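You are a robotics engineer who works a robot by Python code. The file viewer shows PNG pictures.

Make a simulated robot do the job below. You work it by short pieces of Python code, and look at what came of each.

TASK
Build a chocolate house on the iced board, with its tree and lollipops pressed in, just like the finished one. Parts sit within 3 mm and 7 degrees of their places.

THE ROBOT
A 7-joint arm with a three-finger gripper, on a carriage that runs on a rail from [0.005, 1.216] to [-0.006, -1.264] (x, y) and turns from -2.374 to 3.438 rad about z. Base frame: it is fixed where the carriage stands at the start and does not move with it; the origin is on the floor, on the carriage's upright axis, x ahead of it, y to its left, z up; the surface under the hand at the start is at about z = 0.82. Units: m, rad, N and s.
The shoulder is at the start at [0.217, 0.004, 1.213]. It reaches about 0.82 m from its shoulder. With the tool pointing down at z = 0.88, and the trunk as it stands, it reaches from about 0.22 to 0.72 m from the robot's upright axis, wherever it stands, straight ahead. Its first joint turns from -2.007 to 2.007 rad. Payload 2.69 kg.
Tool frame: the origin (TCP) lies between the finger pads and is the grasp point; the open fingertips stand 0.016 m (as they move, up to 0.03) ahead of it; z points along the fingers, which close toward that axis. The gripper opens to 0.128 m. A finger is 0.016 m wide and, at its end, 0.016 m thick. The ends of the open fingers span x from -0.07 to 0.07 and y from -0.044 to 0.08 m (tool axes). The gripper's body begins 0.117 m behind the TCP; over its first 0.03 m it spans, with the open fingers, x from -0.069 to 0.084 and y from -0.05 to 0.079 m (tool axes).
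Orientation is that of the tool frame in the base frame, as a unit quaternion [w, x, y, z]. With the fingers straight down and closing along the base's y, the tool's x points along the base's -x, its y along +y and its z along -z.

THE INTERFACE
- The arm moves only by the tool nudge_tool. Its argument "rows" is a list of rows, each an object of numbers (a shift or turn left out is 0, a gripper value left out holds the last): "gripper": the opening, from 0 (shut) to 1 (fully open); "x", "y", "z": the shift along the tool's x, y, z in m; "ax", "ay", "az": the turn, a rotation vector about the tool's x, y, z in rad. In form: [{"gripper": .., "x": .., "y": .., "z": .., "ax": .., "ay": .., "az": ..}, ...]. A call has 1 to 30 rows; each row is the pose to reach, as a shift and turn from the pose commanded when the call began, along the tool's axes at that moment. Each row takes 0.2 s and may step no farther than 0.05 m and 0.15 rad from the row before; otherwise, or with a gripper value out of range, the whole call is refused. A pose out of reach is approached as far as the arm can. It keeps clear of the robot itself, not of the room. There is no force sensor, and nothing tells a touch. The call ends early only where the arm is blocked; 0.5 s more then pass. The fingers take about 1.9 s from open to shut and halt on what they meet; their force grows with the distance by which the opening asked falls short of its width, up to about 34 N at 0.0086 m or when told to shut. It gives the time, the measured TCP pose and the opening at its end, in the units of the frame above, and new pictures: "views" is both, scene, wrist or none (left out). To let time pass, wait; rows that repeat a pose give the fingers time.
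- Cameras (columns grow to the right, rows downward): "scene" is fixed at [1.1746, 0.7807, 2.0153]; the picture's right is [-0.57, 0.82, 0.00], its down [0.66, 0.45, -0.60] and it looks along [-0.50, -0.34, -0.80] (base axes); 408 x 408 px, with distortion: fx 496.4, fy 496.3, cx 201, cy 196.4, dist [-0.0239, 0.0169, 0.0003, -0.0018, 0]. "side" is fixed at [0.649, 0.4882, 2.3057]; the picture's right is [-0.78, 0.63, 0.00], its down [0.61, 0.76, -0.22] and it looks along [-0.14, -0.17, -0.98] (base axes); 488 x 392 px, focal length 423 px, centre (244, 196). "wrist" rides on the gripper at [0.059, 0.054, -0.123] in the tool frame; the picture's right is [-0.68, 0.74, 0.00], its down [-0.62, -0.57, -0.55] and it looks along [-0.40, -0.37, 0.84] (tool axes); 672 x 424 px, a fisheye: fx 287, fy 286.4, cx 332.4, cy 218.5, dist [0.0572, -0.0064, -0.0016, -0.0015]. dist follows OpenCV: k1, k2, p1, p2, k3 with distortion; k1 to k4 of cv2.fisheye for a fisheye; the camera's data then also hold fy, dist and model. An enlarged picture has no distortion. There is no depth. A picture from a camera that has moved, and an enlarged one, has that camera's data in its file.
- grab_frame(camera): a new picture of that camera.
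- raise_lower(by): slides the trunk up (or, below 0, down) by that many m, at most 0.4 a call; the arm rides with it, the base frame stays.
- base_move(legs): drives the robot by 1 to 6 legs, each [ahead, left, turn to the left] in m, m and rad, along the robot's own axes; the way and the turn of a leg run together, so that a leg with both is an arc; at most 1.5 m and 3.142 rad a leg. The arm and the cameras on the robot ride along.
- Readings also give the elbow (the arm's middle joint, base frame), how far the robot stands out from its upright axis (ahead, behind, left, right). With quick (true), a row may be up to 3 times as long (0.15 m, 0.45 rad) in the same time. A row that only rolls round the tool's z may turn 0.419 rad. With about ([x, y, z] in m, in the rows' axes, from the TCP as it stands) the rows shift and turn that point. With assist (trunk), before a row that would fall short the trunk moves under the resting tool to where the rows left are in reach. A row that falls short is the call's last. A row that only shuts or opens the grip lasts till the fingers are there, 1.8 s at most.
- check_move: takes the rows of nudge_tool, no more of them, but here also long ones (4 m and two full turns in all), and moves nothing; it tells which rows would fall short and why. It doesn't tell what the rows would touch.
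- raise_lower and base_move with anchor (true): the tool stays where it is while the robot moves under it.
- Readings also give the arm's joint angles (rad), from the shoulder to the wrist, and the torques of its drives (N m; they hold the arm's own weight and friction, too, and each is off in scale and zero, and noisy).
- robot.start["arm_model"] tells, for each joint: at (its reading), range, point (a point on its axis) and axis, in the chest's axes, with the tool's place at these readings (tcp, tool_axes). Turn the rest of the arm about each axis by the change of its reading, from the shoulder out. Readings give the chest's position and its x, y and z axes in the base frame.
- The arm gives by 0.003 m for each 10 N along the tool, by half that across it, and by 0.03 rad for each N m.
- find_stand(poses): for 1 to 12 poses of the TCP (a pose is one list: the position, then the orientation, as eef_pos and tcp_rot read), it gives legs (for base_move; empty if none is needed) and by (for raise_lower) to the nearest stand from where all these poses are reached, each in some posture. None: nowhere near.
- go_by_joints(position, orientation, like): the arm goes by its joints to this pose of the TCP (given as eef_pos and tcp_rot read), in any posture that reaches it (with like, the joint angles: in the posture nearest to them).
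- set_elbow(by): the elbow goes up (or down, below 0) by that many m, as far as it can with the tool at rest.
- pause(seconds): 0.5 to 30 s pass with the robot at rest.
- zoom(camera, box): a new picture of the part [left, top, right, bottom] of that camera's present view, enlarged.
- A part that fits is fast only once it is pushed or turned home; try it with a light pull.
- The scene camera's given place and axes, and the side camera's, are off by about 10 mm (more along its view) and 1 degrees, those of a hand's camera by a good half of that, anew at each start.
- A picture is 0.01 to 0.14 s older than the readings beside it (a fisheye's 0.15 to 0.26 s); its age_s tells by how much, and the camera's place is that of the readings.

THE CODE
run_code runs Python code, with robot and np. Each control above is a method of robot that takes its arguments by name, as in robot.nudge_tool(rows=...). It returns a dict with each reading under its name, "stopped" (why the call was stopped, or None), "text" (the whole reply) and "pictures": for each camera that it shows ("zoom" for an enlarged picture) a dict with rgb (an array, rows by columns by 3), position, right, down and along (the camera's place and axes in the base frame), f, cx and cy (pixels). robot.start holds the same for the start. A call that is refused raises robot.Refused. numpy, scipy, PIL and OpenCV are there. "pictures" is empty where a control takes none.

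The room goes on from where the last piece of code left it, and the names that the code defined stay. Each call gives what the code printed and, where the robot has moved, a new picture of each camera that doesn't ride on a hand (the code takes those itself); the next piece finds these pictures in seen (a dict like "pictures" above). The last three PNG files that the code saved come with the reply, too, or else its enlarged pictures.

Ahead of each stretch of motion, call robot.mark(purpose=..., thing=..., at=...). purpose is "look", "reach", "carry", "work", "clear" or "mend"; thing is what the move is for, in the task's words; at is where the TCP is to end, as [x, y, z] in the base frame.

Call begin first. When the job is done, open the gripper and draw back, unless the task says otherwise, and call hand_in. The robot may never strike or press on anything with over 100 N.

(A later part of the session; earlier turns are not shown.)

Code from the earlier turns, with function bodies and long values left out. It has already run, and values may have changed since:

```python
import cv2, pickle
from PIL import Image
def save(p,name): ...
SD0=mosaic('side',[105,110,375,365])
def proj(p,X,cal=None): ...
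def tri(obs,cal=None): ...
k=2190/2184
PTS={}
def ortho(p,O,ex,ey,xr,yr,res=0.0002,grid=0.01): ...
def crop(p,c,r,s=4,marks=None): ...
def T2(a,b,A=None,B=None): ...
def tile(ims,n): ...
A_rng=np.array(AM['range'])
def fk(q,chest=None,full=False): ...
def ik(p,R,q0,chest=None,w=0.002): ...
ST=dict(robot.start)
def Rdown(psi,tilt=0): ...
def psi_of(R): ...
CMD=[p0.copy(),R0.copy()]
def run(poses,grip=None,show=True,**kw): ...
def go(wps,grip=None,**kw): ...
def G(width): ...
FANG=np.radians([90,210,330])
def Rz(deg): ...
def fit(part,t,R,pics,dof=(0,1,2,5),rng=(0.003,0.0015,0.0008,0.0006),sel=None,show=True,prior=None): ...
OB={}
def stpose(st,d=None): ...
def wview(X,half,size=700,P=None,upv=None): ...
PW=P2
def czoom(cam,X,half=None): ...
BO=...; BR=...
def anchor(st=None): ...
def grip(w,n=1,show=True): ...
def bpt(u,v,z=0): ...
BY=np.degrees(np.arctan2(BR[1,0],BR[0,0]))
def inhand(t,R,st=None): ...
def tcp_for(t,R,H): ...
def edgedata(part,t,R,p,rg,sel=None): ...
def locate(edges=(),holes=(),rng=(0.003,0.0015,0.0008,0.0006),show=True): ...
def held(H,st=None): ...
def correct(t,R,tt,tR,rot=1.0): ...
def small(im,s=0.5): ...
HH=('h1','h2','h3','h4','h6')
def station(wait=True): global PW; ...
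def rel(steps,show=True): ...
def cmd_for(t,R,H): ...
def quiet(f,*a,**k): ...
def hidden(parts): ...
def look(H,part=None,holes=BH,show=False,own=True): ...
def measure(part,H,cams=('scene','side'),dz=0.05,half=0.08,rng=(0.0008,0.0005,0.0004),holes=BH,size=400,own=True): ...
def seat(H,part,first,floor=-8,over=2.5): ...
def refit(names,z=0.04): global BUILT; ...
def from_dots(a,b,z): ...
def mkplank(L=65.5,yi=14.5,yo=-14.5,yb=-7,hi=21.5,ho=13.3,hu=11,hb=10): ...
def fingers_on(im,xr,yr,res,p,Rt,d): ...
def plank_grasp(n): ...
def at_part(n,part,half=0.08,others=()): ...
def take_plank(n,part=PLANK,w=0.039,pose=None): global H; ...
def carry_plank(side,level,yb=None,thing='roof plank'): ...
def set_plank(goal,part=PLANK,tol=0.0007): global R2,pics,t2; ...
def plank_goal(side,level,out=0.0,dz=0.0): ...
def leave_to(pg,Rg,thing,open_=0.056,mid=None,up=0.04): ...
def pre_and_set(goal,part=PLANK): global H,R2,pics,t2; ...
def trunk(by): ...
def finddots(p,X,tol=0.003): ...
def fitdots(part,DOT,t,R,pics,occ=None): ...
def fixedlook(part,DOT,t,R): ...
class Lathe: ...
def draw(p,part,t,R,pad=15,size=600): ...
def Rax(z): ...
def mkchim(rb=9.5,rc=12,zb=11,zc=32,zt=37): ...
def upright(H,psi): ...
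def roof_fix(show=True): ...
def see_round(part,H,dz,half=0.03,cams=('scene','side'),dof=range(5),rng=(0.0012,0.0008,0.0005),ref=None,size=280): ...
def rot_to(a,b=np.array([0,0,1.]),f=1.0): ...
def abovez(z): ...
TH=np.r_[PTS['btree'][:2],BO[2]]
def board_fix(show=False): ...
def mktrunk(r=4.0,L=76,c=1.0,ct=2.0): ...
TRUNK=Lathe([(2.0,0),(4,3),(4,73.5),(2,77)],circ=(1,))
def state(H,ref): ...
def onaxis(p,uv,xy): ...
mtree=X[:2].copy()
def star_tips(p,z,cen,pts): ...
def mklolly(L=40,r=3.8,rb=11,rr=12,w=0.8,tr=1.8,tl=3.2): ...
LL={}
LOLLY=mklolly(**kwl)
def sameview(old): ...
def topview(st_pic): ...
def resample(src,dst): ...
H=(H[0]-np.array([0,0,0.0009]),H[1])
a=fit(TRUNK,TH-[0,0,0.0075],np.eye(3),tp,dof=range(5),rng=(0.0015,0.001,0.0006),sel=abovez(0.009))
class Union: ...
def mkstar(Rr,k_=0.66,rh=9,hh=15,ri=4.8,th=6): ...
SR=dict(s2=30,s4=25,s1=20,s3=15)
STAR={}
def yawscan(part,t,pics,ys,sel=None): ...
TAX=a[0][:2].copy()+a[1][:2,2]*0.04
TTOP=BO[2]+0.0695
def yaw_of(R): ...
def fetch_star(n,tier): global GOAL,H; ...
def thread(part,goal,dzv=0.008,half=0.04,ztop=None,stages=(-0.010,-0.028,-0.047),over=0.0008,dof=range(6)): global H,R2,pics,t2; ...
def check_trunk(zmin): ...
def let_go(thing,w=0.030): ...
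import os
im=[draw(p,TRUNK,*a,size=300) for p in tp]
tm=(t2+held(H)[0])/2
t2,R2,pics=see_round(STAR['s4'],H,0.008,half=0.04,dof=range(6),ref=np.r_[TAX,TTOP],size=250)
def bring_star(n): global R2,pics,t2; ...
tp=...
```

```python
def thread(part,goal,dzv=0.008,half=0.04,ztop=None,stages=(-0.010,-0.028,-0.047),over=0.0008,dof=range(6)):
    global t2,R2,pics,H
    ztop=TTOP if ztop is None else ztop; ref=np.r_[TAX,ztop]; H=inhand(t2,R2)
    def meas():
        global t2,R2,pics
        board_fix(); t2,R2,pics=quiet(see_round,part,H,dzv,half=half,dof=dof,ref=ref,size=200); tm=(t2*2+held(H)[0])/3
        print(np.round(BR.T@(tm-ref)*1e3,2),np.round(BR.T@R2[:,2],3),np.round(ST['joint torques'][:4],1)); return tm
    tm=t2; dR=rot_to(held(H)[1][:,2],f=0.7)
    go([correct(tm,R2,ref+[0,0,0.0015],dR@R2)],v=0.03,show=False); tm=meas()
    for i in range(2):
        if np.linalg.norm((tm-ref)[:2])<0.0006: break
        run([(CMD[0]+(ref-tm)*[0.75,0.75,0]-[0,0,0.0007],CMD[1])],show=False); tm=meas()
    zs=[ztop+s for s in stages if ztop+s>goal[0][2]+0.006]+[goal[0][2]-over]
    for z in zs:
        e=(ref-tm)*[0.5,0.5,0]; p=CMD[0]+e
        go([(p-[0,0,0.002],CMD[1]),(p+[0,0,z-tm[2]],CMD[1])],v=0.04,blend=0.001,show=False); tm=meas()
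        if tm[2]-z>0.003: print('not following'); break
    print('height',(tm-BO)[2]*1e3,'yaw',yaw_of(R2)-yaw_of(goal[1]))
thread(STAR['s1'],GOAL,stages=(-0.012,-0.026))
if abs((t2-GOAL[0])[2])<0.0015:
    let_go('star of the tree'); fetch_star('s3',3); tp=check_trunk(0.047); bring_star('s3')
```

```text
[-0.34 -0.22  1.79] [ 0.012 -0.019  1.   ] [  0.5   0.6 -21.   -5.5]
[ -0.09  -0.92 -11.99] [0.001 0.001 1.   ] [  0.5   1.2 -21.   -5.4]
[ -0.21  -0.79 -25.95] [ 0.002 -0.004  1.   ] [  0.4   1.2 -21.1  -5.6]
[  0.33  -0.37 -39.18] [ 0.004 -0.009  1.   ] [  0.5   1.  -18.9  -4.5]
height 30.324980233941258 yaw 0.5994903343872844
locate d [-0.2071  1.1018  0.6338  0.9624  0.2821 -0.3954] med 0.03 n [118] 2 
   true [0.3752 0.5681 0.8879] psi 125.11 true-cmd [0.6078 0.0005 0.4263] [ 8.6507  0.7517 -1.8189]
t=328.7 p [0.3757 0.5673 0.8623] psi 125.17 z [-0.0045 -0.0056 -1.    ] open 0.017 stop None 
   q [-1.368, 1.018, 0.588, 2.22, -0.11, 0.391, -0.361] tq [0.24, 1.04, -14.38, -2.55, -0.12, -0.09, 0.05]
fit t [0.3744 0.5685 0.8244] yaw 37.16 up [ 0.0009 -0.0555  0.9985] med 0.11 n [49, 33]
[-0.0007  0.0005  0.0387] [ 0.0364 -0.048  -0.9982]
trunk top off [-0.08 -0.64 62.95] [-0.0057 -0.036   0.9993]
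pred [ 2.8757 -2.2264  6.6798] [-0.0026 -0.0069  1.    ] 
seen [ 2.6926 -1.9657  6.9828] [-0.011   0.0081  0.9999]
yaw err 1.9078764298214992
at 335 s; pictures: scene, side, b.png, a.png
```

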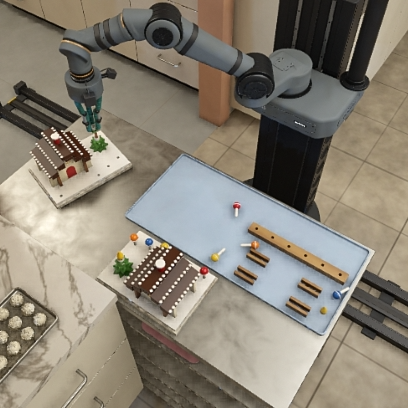

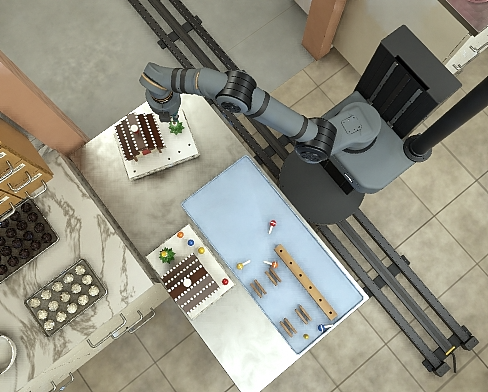

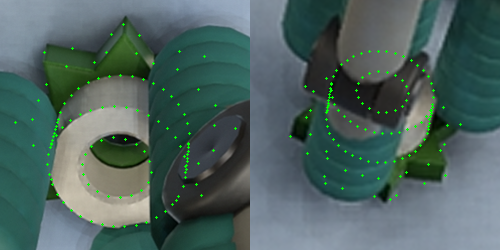

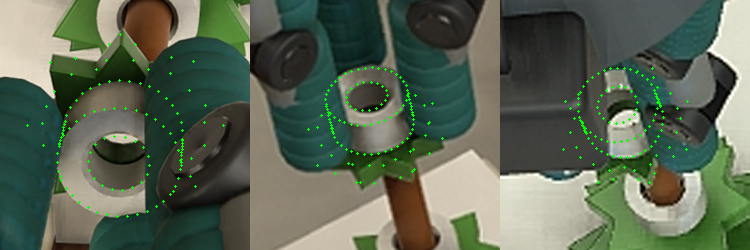

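```python
os.remove('b.png')
tp_,tR_=stpose(PW['st']); print('tool z',BR.T@tR_[:,2])
Rsq=rot_to(R2[:,2],-tR_[:,2])@R2; tsq=tp_+tR_[:,2]*0.0375
def sc(part,t,R,pics):
    o=[]
    for p in pics:
        _,X_,M,N,mpp,w=edgedata(part,t,R,p,0.0008); ee=((proj(p,X_)-M)*N).sum(1)*mpp*1e3; o.append(round(float((w*np.exp(-(ee/0.2)**2)).sum()),1))
    return o
A1=quiet(fit,STAR['s3'],tsq,Rsq,pics,dof=(0,1,2,5),rng=(0.001,0.0006,0.0005)); A2=quiet(fit,STAR['s3'],*A1,pics,dof=range(6),rng=(0.0006,0.0005))
for nm,A in(('was',(t2,R2)),('square',A1),('free',A2)): print(nm,sc(STAR['s3'],*A,pics),BR.T@(A[0]-np.r_[TAX,TTOP])*1e3,BR.T@A[1][:,2],yaw_of(A[1])-yaw_of(GOAL[1]),inhand(*A)[0])
save(tile([draw(pics[0],STAR['s3'],t2,R2,size=380),draw(pics[0],STAR['s3'],*A1,size=380)],2),'a.png')
```

```text
tool z [ 0.0088 -0.053  -0.9986]
was [28.9, 14.3, 6.1] [ 2.6926 -1.9657  6.9828] [-0.011   0.0081  0.9999] 1.9078764298214992 [-0.0007  0.0008  0.0384]
square [29.8, 14.8, 5.4] [ 2.5995 -2.4422  7.1539] [-0.0071  0.0533  0.9986] 0.024408922045520143 [-0.0003  0.0005  0.0383]
free [30.1, 13.8, 6.3] [ 2.6982 -2.338   7.0654] [-0.0112  0.0438  0.999 ] 0.36365860253371096 [-0.0005  0.0005  0.0384]
at 335 s; pictures: a.png
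```

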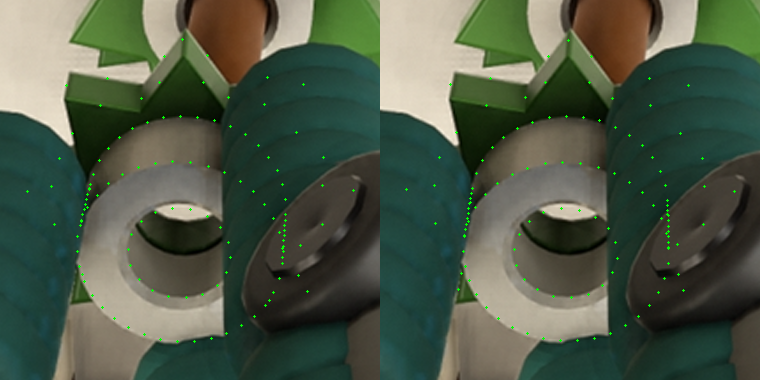

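```python
t2,R2=A1; H=inhand(t2,R2); dR=rot_to(R2[:,2])
run([correct(t2,R2,np.r_[TAX,TTOP+0.004],dR@R2)],show=False)
board_fix(); t2,R2,pics=see_round(STAR['s3'],H,0.008,half=0.04,dof=(0,1,2,5),ref=np.r_[TAX,TTOP],size=200)
thread(STAR['s3'],GOAL,stages=(-0.012,),dof=(0,1,2,5))
```

```text
pred [-0.3113  0.1369  4.7544] [0.0003 0.0025 1.    ] 
seen [-0.3269  0.1996  4.7475] [0.0003 0.0025 1.    ]
[ 0.6  -0.36  2.47] [-0.     0.002  1.   ] [  0.5   0.7 -20.9  -5.4]
[-0.22  0.3   1.43] [-0.002  0.001  1.   ] [  0.3   1.  -20.5  -5.5]
[ -0.63   0.45 -11.95] [-0.001  0.005  1.   ] [  0.4   1.2 -20.   -5.2]
[ -0.23   0.78 -24.13] [-0.002  0.007  1.   ] [  0.1   0.6 -20.   -5. ]
height 45.37497986536165 yaw 0.1552092191102652
at 341 s; pictures: scene, side, a.png
```

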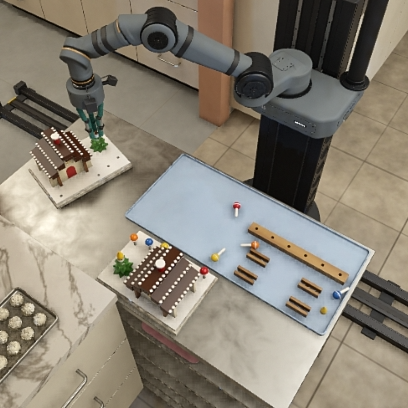

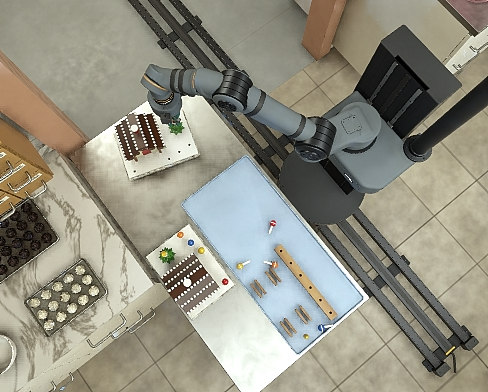

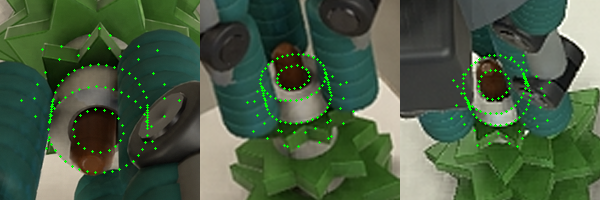

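```python
TOP=Lathe([(8.5,0),(8.5,10),(2,25.3)],circ=(0,1,2))
X=T2((1832.3,1366.3),(1211,1362))[0]; tp=[czoom('scene',X),czoom('side',X)]
kwt=dict(r=8.5,h=10,rt=2,L=25.3); mkt=lambda r,h,rt,L:Lathe([(r,0),(r,h),(rt,L)],circ=(0,1,2))
OB['top']=fit(TOP,np.r_[X[:2],0.8253],np.eye(3),tp,dof=(0,1,2),rng=(0.001,0.0006)); print(X)
xr,yr=(0.44,0.64),(0.68,0.79); im=ortho(tp[1],[0,0,0.832],[1,0,0],[0,1,0],xr,yr,0.0004,0); fingers_on(im,xr,yr,0.0004,np.r_[X[:2],0.85],Rdown(150),0.022)
def lolly_grasp(n,th=12):
    c,R=LL[n]; s=-R[:,2]; Rg=Rdown(np.degrees(np.arctan2(-s[1],-s[0])),th); return c,Rg
for n in 'b': c,Rg=lolly_grasp(n); fingers_on(im,xr,yr,0.0004,c-0.026*Rg[:,2],Rg,0.023)
xr,yr=(0.38,0.65),(0.34,0.52); im2=ortho(SD0,[0,0,0.836],[1,0,0],[0,1,0],xr,yr,0.0004,0)
for n in 'ryo': c,Rg=lolly_grasp(n); fingers_on(im2,xr,yr,0.0004,c-0.026*Rg[:,2],Rg,0.023)
save(np.hstack([np.vstack([im,np.pad(draw(tp[0],TOP,*OB['top'],size=im2.shape[0]-im.shape[0]),((0,0),(0,im.shape[1]-(im2.shape[0]-im.shape[0])),(0,0)))]),im2]),'a.png')
```

```text
fit t [0.5746 0.7334 0.8253] yaw 0.00 up [0. 0. 1.] med 0.21 n [98, 62]
[0.5744 0.7333 0.8501]
at 341 s; pictures: a.png
```

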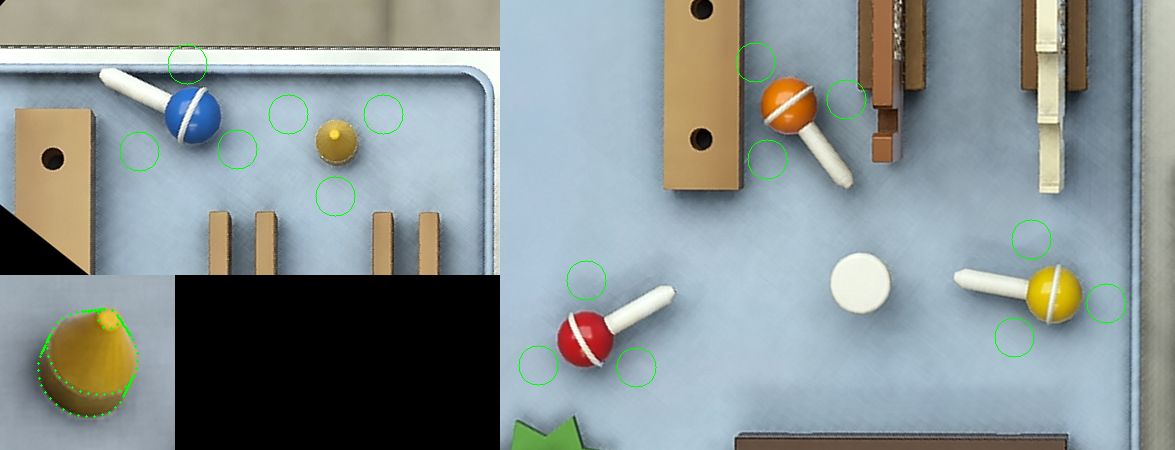

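```python
let_go('star of the tree')
t,R=OB['top']; Rg=Rdown(150); pg=np.r_[t[:2],0.857]
robot.mark(purpose='reach',thing='top of the tree',at=[float(x) for x in pg])
go([(np.r_[CMD[0][:2],0.975],CMD[1]),(pg+[-0.02,-0.03,0.08],Rg),(pg+[0,0,0.035],Rg)],grip=G(0.028),blend=0.02)
station(); Wa=wview(t+[0,0,0.01],0.03,500); locate([(TOP,t,R,Wa)],HH)
anchor(); go([(pg+[0,0,0.025],Rg),(pg,Rg)],v=0.06,blend=0.005,show=False)
station(); Wa=wview(t+[0,0,0.01],0.03,500); p_,R_=quiet(locate,[(TOP,t,R,Wa)],HH); e=pg-p_; print(e*1e3)
if np.linalg.norm(e[:2])>0.0018 or e[2]<-0.0012: run([(CMD[0]+e,CMD[1])],show=False)
grip(0.012)
station(); quiet(locate,[],HH); pics=[wview(t+[0,0,0.01],0.03,500),czoom('scene',t)]
t,R=fit(TOP,t,R,pics,dof=(0,1,2),rng=(0.002,0.001,0.0006)); H=inhand(t,R); print(H[0],H[1][:,2]); anchor()
tp=check_trunk(0.06)
save(tile([draw(p,TOP,t,R,size=250) for p in pics]+[crop(tp[0],proj(tp[0],TH+[0,0,0.03]),62,2)],3),'a.png')
```

```text
t=346.6 p [0.5746 0.7335 0.8903] psi 149.84 z [ 0.0045  0.0003 -1.    ] open 0.0278 stop None 
   q [-0.846, 0.195, 1.138, 0.794, -0.412, 1.428, -0.813] tq [-0.1, 1.71, -22.82, -5.55, -0.07, -0.1, 0.11]
locate d [-0.5185  0.6993  0.1462  0.0749 -0.1744 -0.0011] med 0.05 n [84] 0 
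   true [0.5745 0.7341 0.8909] psi 149.92 true-cmd [-0.1367  0.7788 -1.0921] [ 3.691  -4.5459 -1.4057]
[-0.0953  1.4443 -1.289 ]
t=350.0 p [0.5751 0.7332 0.8561] psi 150.26 z [-0.0025 -0.0037 -1.    ] open 0.0162 stop None 
   q [-0.845, 0.195, 1.208, 0.789, -0.384, 1.354, -0.798] tq [0.03, 0.86, -22.72, -5.25, -0.09, -0.07, 0.05]
fit t [0.5741 0.7334 0.8259] yaw 0.00 up [0. 0. 1.] med 0.13 n [36, 23]
[0.0002 0.0007 0.0307] [ 0.0017  0.0011 -1.    ]
trunk top off [-0.26 -0.99 62.99] [-0.0015 -0.0164  0.9999]
at 351 s; pictures: scene, side, a.png
```

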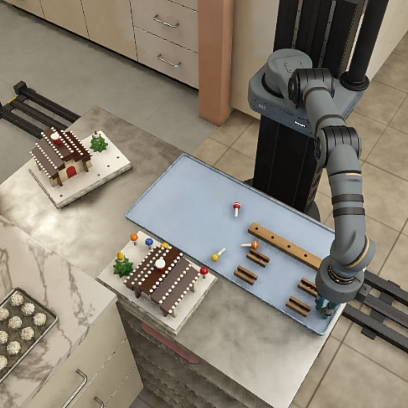

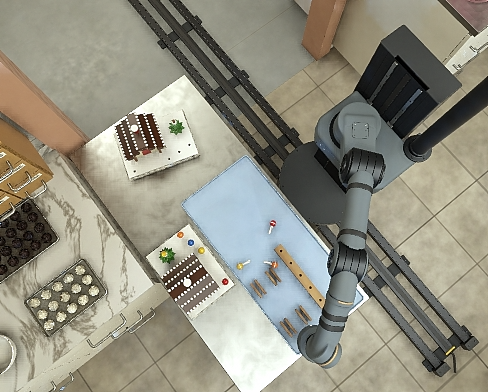

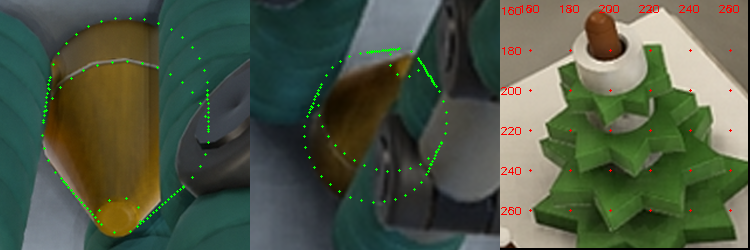

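```python
H=(np.array([0,0,H[0][2]]),np.diag([1,-1,-1.]))
Rp=Rdown(118); pp=np.r_[TAX,TTOP+0.009]-Rp@H[0]
robot.mark(purpose='carry',thing='top of the tree',at=[float(x) for x in pp-[0,0,0.0155]])
go([(CMD[0]+[-0.005,-0.005,0.06],CMD[1]),(pp+[0,0.03,0.035],Rp),(pp+[0,0,0.02],Rp),(pp,Rp)],blend=0.012,show=False)
board_fix(); t2,R2,pics=see_round(TOP,H,0.008,half=0.035,dof=(0,1,2),ref=np.r_[TAX,TTOP],size=250)
b=quiet(fit,TRUNK,a[0],a[1],[pics[0]]+tp,dof=(0,1,2),rng=(0.001,0.0006),sel=abovez(0.0675)); print('trunk top',BR.T@(b[0]+b[1][:,2]*0.077-np.r_[TAX,TTOP])*1e3)
save(np.hstack([np.array(Image.open('a.png')),draw(pics[0],TRUNK,*b,size=250)]),'a.png')
```

```text
pred [-5.3652 -2.8877 11.5302] [-0.0007  0.0008  1.    ] 
seen [-5.3329 -2.712  10.3426] [-0.0007  0.0008  1.    ]
trunk top [-0.0391 -0.0974  1.7042]
at 357 s; pictures: scene, side, a.png
```

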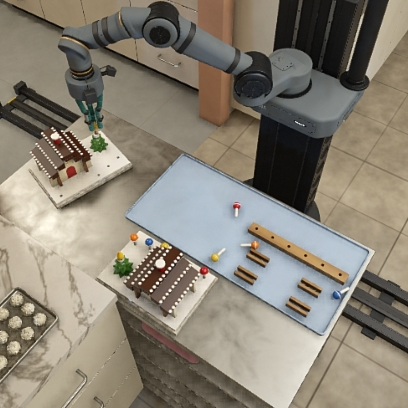

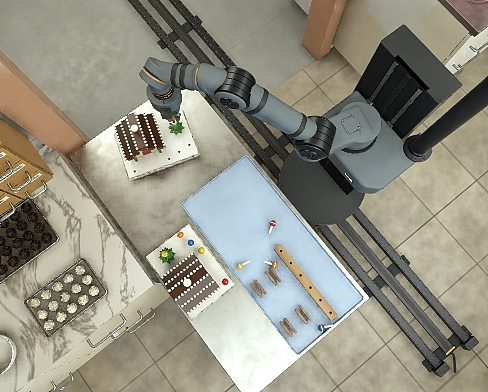

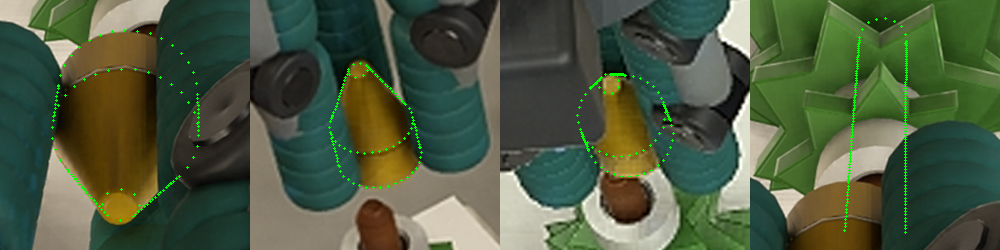

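```python
H=inhand(t2,R2)
run([(CMD[0]+(np.r_[TAX,TTOP+0.007]-t2)*[0.6,0.6,0.3],CMD[1]),(CMD[0]+(np.r_[TAX,TTOP+0.006]-t2),CMD[1])],show=False)
board_fix(); t2,R2,pics=see_round(TOP,H,0.008,half=0.035,dof=(0,1,2),ref=np.r_[TAX,TTOP],size=200)
thread(TOP,(np.r_[TAX,BO[2]+0.0635],R2),half=0.035,stages=(),over=0.0025,dof=(0,1,2))
```

```text
pred [0.6319 1.6964 6.7513] [-0.0011  0.0059  1.    ] 
seen [0.6195 1.6852 6.7282] [-0.0011  0.0059  1.    ]
[ 0.6  -0.55  1.59] [-0.001 -0.005  1.   ] [  0.2   1.1 -20.8  -5.3]
[-0.27 -0.19  0.16] [ 0.    -0.011  1.   ] [  0.6   1.1 -20.8  -5.6]
[-0.04  0.13 -5.74] [ 0.    -0.005  1.   ] [  0.2   0.9 -18.6  -4.8]
height 63.755864615551715 yaw 0.008126278313625335
at 362 s; pictures: scene, side, a.png
```

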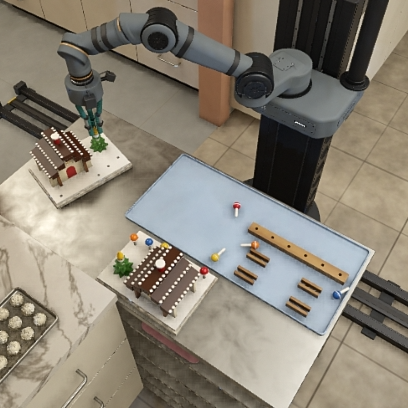

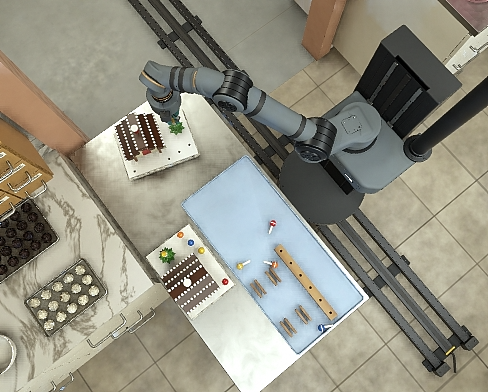

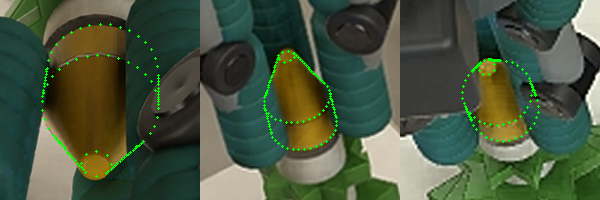

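```python
robot.mark(purpose='work',thing='top of the tree, pressed on',at=[float(x) for x in stpose(PW['st'])[0]])
rel([(0,0,-1.5),(0,0,-3),(0,0,-3),(0,0,0),(0,0,1.5)],show=False)
board_fix(); t2,R2,pics=see_round(TOP,H,0.008,half=0.035,dof=(0,1,2),ref=np.r_[TAX,BO[2]],size=200); print(ST['joint torques'])
def Rside(az,pitch):
    """tool z at azimuth az, pitched down; tool y up"""
    a=np.radians(az);p=np.radians(pitch); z=np.array([np.cos(a)*np.cos(p),np.sin(a)*np.cos(p),-np.sin(p)]); y=np.array([np.cos(a)*np.sin(p),np.sin(a)*np.sin(p),np.cos(p)]); return np.array([np.cross(y,z),y,z]).T
LH=dict(r='bred',y='byel',b='bblu',o='bora')
def ikall(p,R,chest=None,n=25):
    rs=np.random.RandomState(0); out=[]
    for i in range(n):
        q0=rs.uniform(A_rng[:,0]*0.8,A_rng[:,1]*0.8); q,e=ik(p,R,q0,chest,w=0.0005)
        if e<0.001: out.append(q)
    return np.array(out)
print(ST['chest position'],ST['joint angles'])
for n in 'yr':
    c,Rg=lolly_grasp(n); print(n,'psi',psi_of(Rg),ik(c-0.026*Rg[:,2],Rg,np.array([-0.5,0.5,0.8,1.8,-0.1,0.6,0]))[0])
    Rp=Rside(275 if n=='y' else 295,12); Q_=ikall(PTS[LH[n]]+[0,0,0.033]-0.026*Rp[:,2],Rp); print(np.round(Q_[np.argsort(Q_[:,4])][::2],2))
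```

```text
pred [ 0.3559  0.0041 62.2391] [-0.0001 -0.0035  1.    ] 
seen [ 0.3687 -0.0118 62.2447] [-0.0001 -0.0035  1.    ]
[0.13, 0.76, -21.15, -6.11, -0.03, -0.55, 0.06]
[0.0024, 0.3188, 1.1323] [0.216, 0.763, 0.923, 1.054, -0.387, 1.377, -1.866]
y psi -10.220013579349068 [-0.4579  0.4517  0.9946  1.2796 -0.3072  1.2634  1.3797]
[[-0.22  0.51  1.32  1.75 -2.4   1.59 -2.11]
 [ 0.44 -0.45  1.31  1.77 -2.11  1.62 -2.12]
 [ 0.53 -0.59  1.32  1.73 -2.07  1.62 -2.15]
 [ 1.07 -1.25  1.41  1.34 -1.92  1.7  -2.48]
 [-0.98  1.44  1.47  1.15  1.56 -1.33  1.45]
 [-0.54  0.94  1.35  1.58  1.58 -1.5   1.81]
 [-0.5   0.88  1.34  1.6   1.59 -1.52  1.83]
 [-0.25  0.55  1.32  1.74  1.67 -1.59  1.96]
 [ 0.37 -0.35  1.31  1.79  1.96 -1.62  2.01]]
r psi -150.32096538173093 [-0.9215  1.345   0.5085  2.5656 -1.1976 -0.2055 -1.2058]
[[-0.49  0.99  1.42  1.31 -2.74  1.22 -2.19]
 [ 0.57 -0.46  1.35  1.57 -2.5   1.49 -2.2 ]
 [ 0.72 -0.66  1.37  1.5  -2.42  1.47 -2.25]
 [ 0.92 -0.91  1.4   1.36 -2.33  1.44 -2.34]
 [ 1.04 -1.06  1.44  1.25 -2.27  1.42 -2.42]
 [ 1.39 -1.45  1.63  0.72 -2.07  1.37 -2.76]
 [-0.42  0.9   1.4   1.37  1.09 -1.27  1.67]
 [-0.29  0.75  1.38  1.46  1.12 -1.33  1.74]
 [-0.1   0.49  1.35  1.56  1.2  -1.42  1.81]
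 [ 0.55 -0.43  1.35  1.58  1.5  -1.49  1.81]
 [ 1.05 -1.07  1.44  1.24  1.69 -1.42  1.53]]
at 364 s; pictures: scene, side, a.png
```

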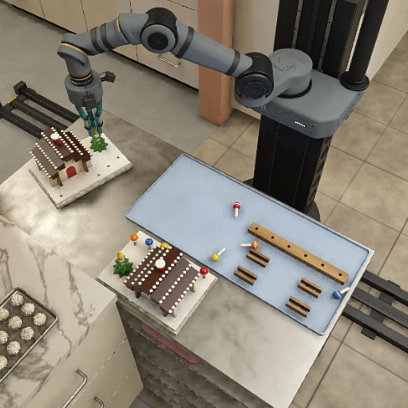

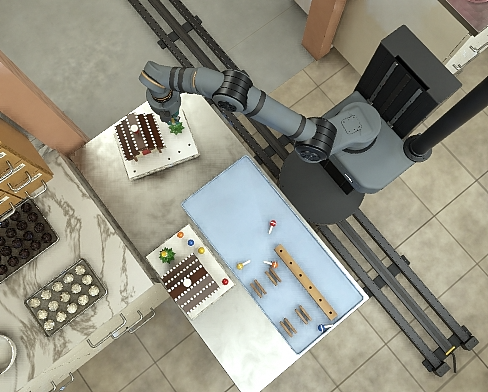

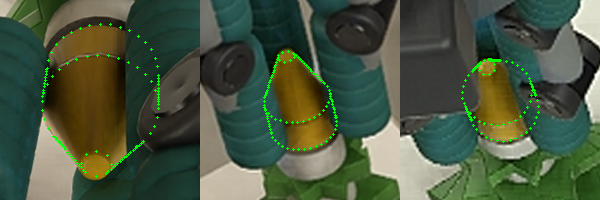

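```python
def sd_box(X,c,h,yaw=0):
    Y=np.abs((X-c)@Rz(yaw))-h; return np.linalg.norm(np.maximum(Y,0),axis=-1)+np.minimum(Y.max(-1),0)
def sd_cylv(X,c,r,z0,z1):
    Y=np.stack([np.linalg.norm(X[...,:2]-np.array(c)[:2],axis=-1)-r,np.abs(X[...,2]-(z0+z1)/2)-(z1-z0)/2],-1); return np.linalg.norm(np.maximum(Y,0),axis=-1)+np.minimum(Y.max(-1),0)
print('counter corner',T2((574*k,1288*k),(291,1048)),'rim',T2((1817*k,1528*k),(1158,1467))[0])
def B_(c,h,yaw=0): return lambda X:sd_box(X,np.array(c),np.array(h),yaw)
def C_(c,r,z0,z1): return lambda X:sd_cylv(X,c,r,z0,z1)
OBST=dict(table=B_([0.585,0.22,0.42],[0.26,0.56,0.4007]),tray=B_([0.487,0.44,0.82],[0.15,0.325,0.005]),rimN=B_([0.487,0.7625,0.826],[0.15,0.002,0.006]),rimS=B_([0.487,0.117,0.826],[0.15,0.002,0.006]),rimE=B_([0.635,0.44,0.826],[0.002,0.325,0.006]),rimW=B_([0.34,0.44,0.826],[0.002,0.325,0.006]),
 rack=B_([0.4618,0.595,0.834],[0.015,0.15,0.009]),st1=B_([0.536,0.5144,0.831],[0.0135,0.03,0.006]),st2=B_([0.5365,0.674,0.831],[0.0135,0.03,0.006]),st3=B_([0.602,0.5144,0.831],[0.0135,0.03,0.006]),st4=B_([0.602,0.674,0.831],[0.0135,0.03,0.006]),
 mboard=B_([0.745,0.323,0.832],[0.092,0.132,0.0125]),mhouse=B_([0.764,0.363,0.90],[0.067,0.074,0.062]),mchim=C_([0.764,0.363],0.013,0.9,0.986),mtree=C_(mtree,0.031,0.84,0.935),ml=B_([0.685,0.32,0.865],[0.025,0.125,0.025]),
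 counter=B_([1.15,-0.1,0.45],[0.31,0.4,0.47]),board=B_(bpt(-0.04,0.018,-0.012),[0.132,0.092,0.012],BY),walls=B_(bpt(0,0,0.03),[0.05,0.059,0.03],BY),gables=B_(bpt(0,0,0.03),[0.07,0.047,0.03],BY),roof1=B_(bpt(0,0,0.063),[0.074,0.067,0.012],BY),roof2=B_(bpt(0,0,0.095),[0.047,0.067,0.021],BY),chim=C_(BO,0.013,0.9,0.986),
 tree1=C_(TH,0.031,0.84,0.868),tree2=C_(TH,0.021,0.84,0.935))
for n in LL: OBST['L'+n]=C_(LL[n][0],0.012,0.825,0.848)
def hand_spheres(d=0.019):
    S=[]
    for a in FANG:
        e=np.array([np.cos(a),np.sin(a),0]); tn=np.array([-np.sin(a),np.cos(a),0])
        for f in np.linspace(0,2*np.pi,8,endpoint=False): S.append(np.r_[e*d+0.0047*(np.cos(f)*e+np.sin(f)*tn)+[0,0,0.0267],0.0033])
        for z in np.arange(0.02,-0.045,-0.008): S.append(np.r_[e*d+[0,0,z],0.008])
        for z in(-0.004,-0.042):
            for s in(-1,1): S.append(np.r_[e*(d+0.010)+tn*s*0.005+[0,0,z],0.009])
        for f in np.linspace(0,1,6): S.append(np.r_[e*((d+0.01)*(1-f)+0.035*f)+[0,0,-0.045-0.072*f],0.009])
    for z in(-0.125,-0.145,-0.168):
        for f in np.linspace(0,2*np.pi,16,endpoint=False): S.append([0.043*np.cos(f),0.043*np.sin(f),z,0.008])
    S+=[[0.07,0.062,-0.14,0.026],[-0.075,0.025,-0.14,0.028],[0,0,-0.2,0.04],[0,0,-0.24,0.045],[0,0,-0.28,0.06]]
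    return np.array(S)
def clearance(p,R,q=None,d=0.019,skip=(),extra=None,chest=None):
    S=hand_spheres(d); 
    if extra is not None: S=np.vstack([S,extra])
    X=S[:,:3]@R.T+p; r=S[:,3]
    if q is not None:
        J=fk(q,chest,True)[2]; L=np.vstack([np.linspace(J[2],J[3],8),np.linspace(J[3],J[5],8)]); X=np.vstack([X,L]); r=np.r_[r,np.full(16,0.055)]
    o={n:float((f(X)-r).min()) for n,f in OBST.items() if n not in skip}; n=min(o,key=o.get); return round(o[n]*1e3,1),n
def lolly_grasp(n,th=10,off=0,a=0.0053):
    c,R=LL[n]; s=-R[:,2]; az=np.degrees(np.arctan2(-s[1],-s[0])); Rg=Rdown(az,th); Rg=Rg@Rz(off); return c-(0.03-a)*Rg[:,2],Rg
for n in 'ryob':
    print(n,[(off,clearance(*lolly_grasp(n,off=off),d=0.0225,skip=('L'+n,'tray','table')),clearance(*lolly_grasp(n,off=off),d=0.0225,skip=[m for m in OBST if m!='tray'])[0]) for off in(-10,0,10)])
qg={}
for n,q0 in dict(r=[-0.9,1.2,0.6,2.3,-0.1,0.4,-2.3],y=[-0.5,0.5,0.9,1.3,-0.3,1.2,1.4],o=[-1.0,0.7,0.7,1.9,-0.1,0.7,-0.5],b=[-1,0.4,1,1.1,-0.3,1.2,2.3]).items():
    qg[n],e=ik(*lolly_grasp(n),np.array(q0)); print(n,np.round(qg[n],2),round(e,4))
    for az in (255,270,285,300,315,330):
        Rp=Rside(az,10); pp=PTS[LH[n]]+[0,0,0.032]-0.0247*Rp[:,2]; Q_=ikall(pp,Rp,n=8)
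        if len(Q_)==0: print('  ',az,'none'); continue
        Q_=Q_[Q_[:,5]>0] if (Q_[:,5]>0).any() else Q_; q=ik(pp,Rp,np.r_[qg[n][:2]*0.5+Q_[np.abs(Q_-qg[n]).sum(1).argmin()][:2]*0.5,Q_[np.abs(Q_-qg[n]).sum(1).argmin()][2:]])[0]
        print('  ',az,np.round(q,2),round(float(np.abs(q-qg[n]).max()),2),clearance(pp,Rp,q,d=0.023,skip=('L'+n,)))
```

```text
counter corner (array([0.8619, 0.2919, 0.8963]), np.float64(0.00011524294777855816)) rim [0.6315 0.7614 0.8257]
r [(-10, (39.4, 'rimW'), 1.7), (0, (37.3, 'rimW'), 1.6), (10, (36.2, 'rimW'), 1.7)]
y [(-10, (2.1, 'rimE'), 1.1), (0, (2.4, 'rimE'), 1.1), (10, (-2.0, 'mhouse'), 1.1)]
o [(-10, (-6.2, 'rack'), 1.2), (0, (-3.8, 'rack'), 1.1), (10, (-2.1, 'rack'), 1.2)]
b [(-10, (1.1, 'rimN'), 1.7), (0, (0.5, 'rimN'), 1.6), (10, (-0.1, 'rimN'), 1.7)]
r [-1.51  1.89  0.65  2.12  0.39  0.34 -3.  ] 0.0002
   255 none
   270 [-0.05  0.28  1.8   0.39 -2.    1.53 -3.  ] 2.39 (-20.7, 'ml')
   285 [-0.53  0.96  1.59  0.9  -2.38  1.21 -2.49] 2.76 (0.9, 'ml')
   300 [-0.84  1.44  1.57  0.93 -2.8   0.98 -2.18] 3.18 (7.6, 'board')
   315 [ 1.23 -1.12  1.38  1.58 -2.86  1.49 -2.12] 3.25 (6.9, 'walls')
   330 [-0.71  1.66  1.5   1.15  2.31  1.12 -1.63] 1.92 (-1.5, 'walls')
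y [-0.5   0.51  0.97  1.34 -0.29  1.19  1.4 ] 0.0
   255 [-0.22  0.45  1.53  1.06 -1.99  1.73 -2.66] 4.06 (-17.9, 'ml')
   270 [-0.26  0.54  1.38  1.57 -2.29  1.61 -2.24] 3.63 (7.7, 'board')
   285 [-0.54  1.01  1.35  1.77 -2.8   1.65 -2.08] 3.48 (7.5, 'board')
   300 [-1.62  2.23  1.54  1.03 -2.86  1.04 -2.14] 3.54 (7.5, 'board')
   315 [-0.45  1.41  1.34  2.06  2.3   2.02 -2.29] 3.69 (7.5, 'board')
   330 [-0.41  1.63  1.34  1.95  1.89  1.82 -2.23] 3.63 (7.5, 'board')
o [-1.15  0.99  0.69  2.   -0.53  0.46 -0.22] 0.0001
   255 [-0.4   0.75  1.39  1.55 -2.12  1.65 -2.28] 2.05 (7.5, 'board')
   270 [-0.25  0.59  1.34  1.99 -2.49  1.76 -1.94] 1.96 (7.5, 'board')
   285 [ 0.15  0.09  1.42  2.32 -2.79  2.09 -1.76] 2.27 (7.5, 'board')
   300 [ 0.69 -0.71  1.51  2.44 -2.86  2.25 -1.67] 2.34 (7.5, 'board')
   315 [-0.85  2.06  1.34  1.99  2.11  1.9  -2.25] 2.64 (7.5, 'board')
   330 [-0.71  2.17  1.34  1.85  1.7   1.71 -2.13] 2.22 (8.1, 'board')
b [-0.94  0.36  1.1   1.03 -0.19  1.29  2.22] 0.0
   255 [-0.26  0.54  1.43  1.37 -2.03  1.68 -2.43] 4.64 (7.5, 'board')
   270 [-0.23  0.52  1.34  1.81 -2.38  1.68 -2.07] 4.28 (7.5, 'board')
   285 [-0.96  1.55  1.37  1.65 -2.86  1.55 -2.11] 4.33 (7.5, 'board')
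   300 [ 0.64 -0.62  1.42  2.33 -2.86  2.14 -1.79] 4.0 (7.5, 'board')
   315 [-0.71  1.81  1.34  1.99  2.22  1.91 -2.24] 4.46 (7.5, 'board')
   330 [-0.65  1.98  1.34  1.85  1.82  1.72 -2.13] 4.35 (7.5, 'board')
at 364 s; pictures: none, as the robot has not moved
```

```python
OBST['counter']=B_([1.16,-0.108,0.45],[0.298,0.4,0.447])
OBST['mhouse']=B_([0.764,0.363,0.88],[0.067,0.074,0.04]); OBST['mhouse2']=B_([0.764,0.363,0.94],[0.067,0.047,0.021])
c1=czoom('side',LL['o'][0]); c2=czoom('side',LL['b'][0]); s1=czoom('scene',LL['o'][0]); s2=czoom('scene',LL['b'][0])
for n,pp_ in(('o',[c1,s1]),('b',[c2,s2])):
    LL[n]=quiet(fit,LOLLY,*LL[n],pp_,dof=range(6),rng=(0.001,0.0006)); print(n,LL[n][0],-LL[n][1][:,2])
ims=[ortho(c1,[0,0,z],[1,0,0],[0,1,0],(0.465,0.535),(0.44,0.505),0.0002) for z in(0.843,0.837)]+[ortho(p,[0,0,0.831],[1,0,0],[0,1,0],(0.47,0.54),(0.715,0.78),0.0002) for p in(c2,s2)]
save(tile(ims,4),'a.png')
```

```text
o [0.4958 0.4787 0.8373] [ 0.6094 -0.7928 -0.0113]
b [0.517  0.743  0.8361] [-0.8989  0.4381  0.0107]
at 364 s; pictures: a.png
```

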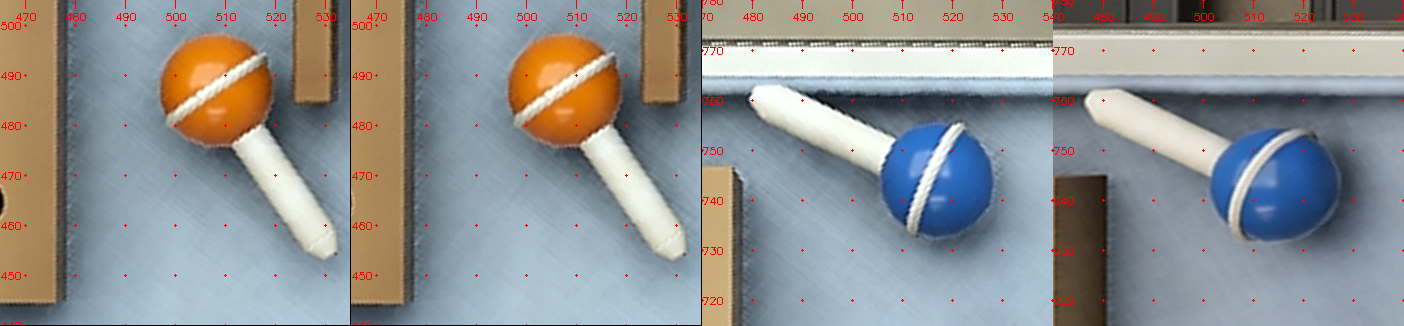

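```python
HUE=dict(r=(170,186),y=(20,32),o=(6,18),b=(100,118))
def ball_px(p,n,near,rad):
    hsv=cv2.cvtColor(p['rgb'],cv2.COLOR_RGB2HSV).astype(int); h=hsv[...,0]; h=np.where(h<6,h+180,h) if n=='r' else h
    m=((h>=HUE[n][0])&(h<=HUE[n][1])&(hsv[...,1]>160)&(hsv[...,2]>70)).astype(np.uint8); m=cv2.morphologyEx(m,cv2.MORPH_CLOSE,np.ones((7,7)))
    k_,l,stt,cen=cv2.connectedComponentsWithStats(m); ok=[i for i in range(1,k_) if stt[i,4]>300 and np.linalg.norm(cen[i]-near)<rad]
    return cen[max(ok,key=lambda i:stt[i,4])]
def stickscan(c,R,pics,azs,els=(0,)):
    s=-R[:,2]; a0=np.degrees(np.arctan2(s[1],s[0])); best=(-1,)
    for da in azs:
        for el in els:
            a=np.radians(a0+da); Rr=Rax([-np.cos(a),-np.sin(a),-np.radians(el)]); v=sum(sc(LOLLY,c,Rr,pics))
            if v>best[0]: best=(v,Rr)
    return best[1]
def find_lolly(n):
    c,R=LL[n]; pp_=[czoom('scene',c),czoom('side',c)]
    c=tri([(p,ball_px(p,n,proj(p,c),50)) for p in pp_])[0]; c[2]=0.8364
    c,_=quiet(fit,LOLLY,c,R,pp_,dof=(0,1),rng=(0.0015,0.0008),sel=lambda S,p:S[:,2]>-0.011)
    R=stickscan(c,R,pp_,np.arange(-12,12.1,0.75)); LL[n]=quiet(fit,LOLLY,c,R,pp_,dof=(0,1,2,3,4,5),rng=(0.0008,0.0006)); s=-LL[n][1][:,2]
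    print(n,LL[n][0],'az %.1f el %.1f'%(np.degrees(np.arctan2(s[1],s[0])),np.degrees(np.arcsin(s[2])))); OBST['L'+n]=C_(LL[n][0],0.012,0.825,0.848); return pp_
LL['o']=(np.array([0.508,0.487,0.8364]),LL['o'][1])
ims=[draw(find_lolly(n)[1],LOLLY,*LL[n],size=220) for n in 'ryob']; save(tile(ims,4),'a.png')
OBST['rimN']=B_([0.487,0.7632,0.826],[0.15,0.002,0.0055])
def lolly_grasp(n,th=10,lean=0,off=0,a=0.0053):
    """lean: where the hand's top leans, in degrees from straight away from the stick"""
    c,R=LL[n]; s=-R[:,2]; az=np.degrees(np.arctan2(-s[1],-s[0])); w=np.radians(az+lean)
    z=np.array([-np.cos(w)*np.sin(np.radians(th)),-np.sin(w)*np.sin(np.radians(th)),-np.cos(np.radians(th))])
    y=-(s-(s@z)*z); y/=np.linalg.norm(y); Rg=np.array([np.cross(y,z),y,z]).T@Rz(off); return c-(0.03-a)*z,Rg
for n,opts in dict(o=[(20,60,0,0.004),(22,60,0,0.004),(24,60,0,0.004),(22,50,0,0.004),(24,70,0,0.004),(22,60,8,0.004),(22,60,-8,0.004)],b=[(10,0,0,0.0053),(12,-30,0,0.005),(12,30,0,0.005),(15,-45,0,0.005),(15,45,0,0.005)],y=[(10,0,0,0.0053),(10,0,-8,0.0053),(11,25,0,0.0053),(11,-25,0,0.0053)],r=[(10,0,0,0.0053)]).items():
    for o in opts:
        p,Rg=lolly_grasp(n,*o); print(n,o,'stick pitch %.1f'%np.degrees(np.arcsin(-LL[n][1][:,2]@Rg[:,2])),[clearance(p,Rg,d=d,skip=('L'+n,'tray','table')) for d in(0.0225,0.019)],'tray',clearance(p,Rg,d=0.0225,skip=[m for m in OBST if m!='tray'])[0])
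```

```text
r [0.4211 0.3727 0.8369] az 30.0 el -2.5
y [0.6036 0.4169 0.836 ] az 169.9 el 0.4
o [0.5075 0.4871 0.8363] az -54.9 el 0.8
b [0.5173 0.7432 0.8364] az 154.6 el 0.2
o (20, 60, 0, 0.004) stick pitch 9.1 [(1.4, 'st1'), (0.5, 'st1')] tray 1.8
o (22, 60, 0, 0.004) stick pitch 10.1 [(2.0, 'st1'), (1.0, 'st1')] tray 1.2
o (24, 60, 0, 0.004) stick pitch 11.0 [(2.6, 'st1'), (1.5, 'st1')] tray 0.7
o (22, 50, 0, 0.004) stick pitch 13.2 [(1.9, 'st1'), (0.9, 'st1')] tray 0.4
o (24, 70, 0, 0.004) stick pitch 7.3 [(1.7, 'rack'), (1.3, 'st1')] tray -0.6
o (22, 60, 8, 0.004) stick pitch 10.1 [(1.9, 'st1'), (0.9, 'st1')] tray 0.2
o (22, 60, -8, 0.004) stick pitch 10.1 [(2.0, 'st1'), (1.1, 'st1')] tray 0.6
b (10, 0, 0, 0.0053) stick pitch 9.8 [(0.8, 'rimN'), (0.6, 'rimN')] tray 1.4
b (12, -30, 0, 0.005) stick pitch 10.1 [(3.1, 'rimN'), (2.8, 'rimN')] tray 1.4
b (12, 30, 0, 0.005) stick pitch 10.1 [(-1.0, 'rimN'), (-1.1, 'rimN')] tray 1.4
b (15, -45, 0, 0.005) stick pitch 10.3 [(4.4, 'rimN'), (4.0, 'rimN')] tray 1.2
b (15, 45, 0, 0.005) stick pitch 10.3 [(-2.6, 'rimN'), (-2.6, 'rimN')] tray 1.2
y (10, 0, 0, 0.0053) stick pitch 9.6 [(0.1, 'rimE'), (3.5, 'rimE')] tray 1.0
y (10, 0, -8, 0.0053) stick pitch 9.6 [(-0.3, 'rimE'), (3.1, 'rimE')] tray 1.0
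y (11, 25, 0, 0.0053) stick pitch 9.5 [(0.2, 'rimE'), (3.5, 'rimE')] tray 1.0
y (11, -25, 0, 0.0053) stick pitch 9.5 [(-0.0, 'rimE'), (3.4, 'rimE')] tray 1.0
r (10, 0, 0, 0.0053) stick pitch 12.5 [(43.4, 'rimW'), (46.2, 'rimW')] tray 1.9
at 364 s; pictures: a.png
```

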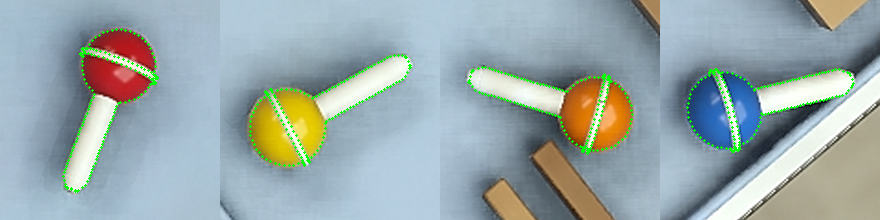

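```python
GO=dict(o=(22,60,0,0.004),b=(13,-35,0,0.005),y=(10,0,0,0.0053),r=(10,0,0,0.0053))
def lolly_spheres(c_h,s_h): return np.array([np.r_[c_h,0.012]]+[np.r_[c_h+s_h*l,0.004] for l in(0.018,0.027,0.036)])
def side_pose(s_h,az):
    """tool orientation that points the stick down with the fingers toward azimuth az"""
    zt=np.array([0,0,1.]); f=zt-(zt@s_h)*s_h; f/=np.linalg.norm(f); A=np.array([s_h,f,np.cross(s_h,f)]).T
    a=np.radians(az); d=np.array([0,0,-1.]); g=np.array([np.cos(a),np.sin(a),0]); return np.array([d,g,np.cross(d,g)]).T@A.T
def jpath(q0,q1,extra=None,chest=None,skip=(),n=25):
    return min(clearance(*fk(q0+(q1-q0)*f,chest),q0+(q1-q0)*f,extra=extra,chest=chest,skip=skip) for f in np.linspace(0,1,n))
def branches(p,R,q0,chest=None):
    out=[]
    for w5,w6,w7 in[(-2.3,1.6,-2.1),(0.8,-1.6,1.0),(2.3,1.6,-2.2),(-0.8,-1.6,0.9),(0,-1.5,1)]:
        q,e=ik(p,R,np.r_[-0.3,0.8,1.3,1.8,w5,w6,w7],chest,w=0.003)
        if e<0.0015 and all(np.abs(q-o).max()>0.5 for o in out) and (np.abs(q[4])<2.65) and abs(q[6])<2.8: out.append(q)
    return sorted(out,key=lambda q:np.abs(q-q0).max())
for n,yb,q0 in(('o',0.3188,[-1.0,0.7,0.7,1.9,-0.1,0.7,-0.5]),('b',0.3188,[-1,0.4,1,1.1,-0.3,1.2,2.3]),('y',0.3188,[-0.5,0.5,0.9,1.3,-0.3,1.2,1.4]),('r',0.3188,[-1.2,1.4,0.6,2.2,0.2,0.4,-2.6]),('r',0.15,[-1.2,1.0,0.6,2.2,0.2,0.4,-2.0])):
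    ch=(0.0024,yb,1.1323); p,Rg=lolly_grasp(n,*GO[n]); qa,e=ik(p,Rg,np.array(q0),ch); ql,e2=ik(p+[0,0,0.10],Rg,qa,ch); c_h=Rg.T@(LL[n][0]-p); s_h=-Rg.T@LL[n][1][:,2]
    print(n,yb,'grasp',np.round(qa,2),round(e,4),'lift',np.round(ql,2),round(e2,4))
    for az in(270,285,300,315):
        Rp=side_pose(s_h,az); pp=PTS[LH[n]]+[0,0,0.032]-Rp@c_h
        for q in branches(pp+[0,0,0.07],Rp,ql,ch)[:1]:
            qf,e=ik(pp,Rp,q,ch); print('   ',az,np.round(q,2),round(float(np.abs(q-ql).max()),2),'path',jpath(ql,q,lolly_spheres(c_h,s_h),ch,skip=('L'+n,)),'end',clearance(pp,Rp,qf,d=0.024,skip=('L'+n,'board'),chest=ch))
```

```text
o 0.3188 grasp [-1.22  1.18  0.64  2.32 -0.04 -0.23 -0.39] 0.0001 lift [-1.13  1.07  0.27  2.31  0.01  0.2  -0.63] 0.0001
    270 [-0.42  0.83  1.09  2.09 -2.51  1.69 -2.05] 2.51 path (12.2, 'Lr') end (20.3, 'rimS')
    285 [-0.82  1.48  1.09  2.11  1.17 -1.74  2.14] 2.77 path (31.0, 'ml') end (20.3, 'rimS')
    300 [-0.56  1.49  1.11  2.4   2.48  2.2  -2.3 ] 2.47 path (21.8, 'mhouse2') end (23.8, 'rimS')
    315 [-0.55  1.82  1.1   2.35  1.97  2.05 -2.4 ] 1.96 path (27.8, 'rack') end (29.9, 'rimS')
b 0.3188 grasp [-1.01  0.49  1.02  1.23 -0.    1.07  2.05] 0.0 lift [-0.96  0.43  0.84  1.16 -0.13  1.36  2.05] 0.0
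    270 [-0.63  1.06  1.14  1.76  1.65 -1.54  1.79] 2.9 path (-47.9, 'mhouse') end (21.0, 'rimS')
    285 [-0.72  1.3   1.09  2.01  1.22 -1.63  2.03] 2.98 path (-47.7, 'mhouse') end (21.3, 'rimS')
    300 [-0.7   1.51  1.08  2.19  0.81 -1.83  2.17] 3.18 path (-47.6, 'mhouse') end (24.7, 'rimS')
    315 [-0.45  1.56  1.09  2.34  0.36 -2.04  2.16] 3.4 path (-48.8, 'mhouse') end (25.7, 'roof1')
y 0.3188 grasp [-0.51  0.49  0.98  1.31 -0.29  1.2   1.42] 0.0 lift [-0.46  0.41  0.79  1.25 -0.4   1.52  1.33] 0.0
    270 [-0.56  0.93  1.21  1.57  1.73 -1.53  1.66] 3.04 path (-49.9, 'mhouse') end (12.7, 'roof1')
    285 [-0.65  1.15  1.13  1.86  1.29 -1.55  1.92] 3.07 path (-47.5, 'mhouse') end (12.3, 'roof1')
    300 [-0.64  1.35  1.1   2.07  0.87 -1.72  2.11] 3.24 path (-35.4, 'mhouse') end (12.4, 'roof1')
    315 [-0.45  1.42  1.1   2.23  0.45 -1.93  2.16] 3.45 path (-30.8, 'ml') end (13.0, 'roof1')
r 0.3188 grasp [-1.51  1.91  0.66  2.07  0.34  0.38 -3.  ] 0.0001 lift [-1.44  1.86  0.38  2.03  0.04  0.75 -2.88] 0.0
    270 [-0.15  0.41  1.43  0.85  1.99 -1.46  1.1 ] 3.98 path (13.5, 'roof2') end (-7.6, 'ml')
    285 [-0.22  0.57  1.21  1.43 -2.38  1.29 -2.39] 2.42 path (8.6, 'roof2') end (9.6, 'ml')
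    300 [-0.34  0.86  1.14  1.68  0.94 -1.26  1.74] 4.62 path (5.3, 'roof2') end (9.6, 'walls')
    315 [-0.2   0.89  1.08  1.89  0.5  -1.4   1.95] 4.84 path (3.8, 'roof2') end (6.2, 'walls')
r 0.15 grasp [-1.46  1.32  0.61  2.22  0.36  0.19 -2.41] 0.0001 lift [-1.43  1.29  0.3   2.16 -0.02  0.61 -2.22] 0.0
    270 [-0.44  0.44  1.42  0.89  2.26 -1.71  1.24] 3.46 path (-0.8, 'mhouse2') end (-7.6, 'ml')
    285 [-0.47  0.51  1.19  1.51 -2.17  1.48 -2.45] 2.15 path (8.5, 'roof2') end (9.6, 'ml')
    300 [-0.5   0.63  1.08  1.88 -2.62  1.48 -2.14] 2.6 path (-1.0, 'roof2') end (9.6, 'walls')
    315 [-0.65  1.02  1.06  2.03  0.87 -1.55  2.  ] 4.22 path (3.8, 'roof2') end (6.2, 'walls')
at 364 s; pictures: none, as the robot has not moved
```

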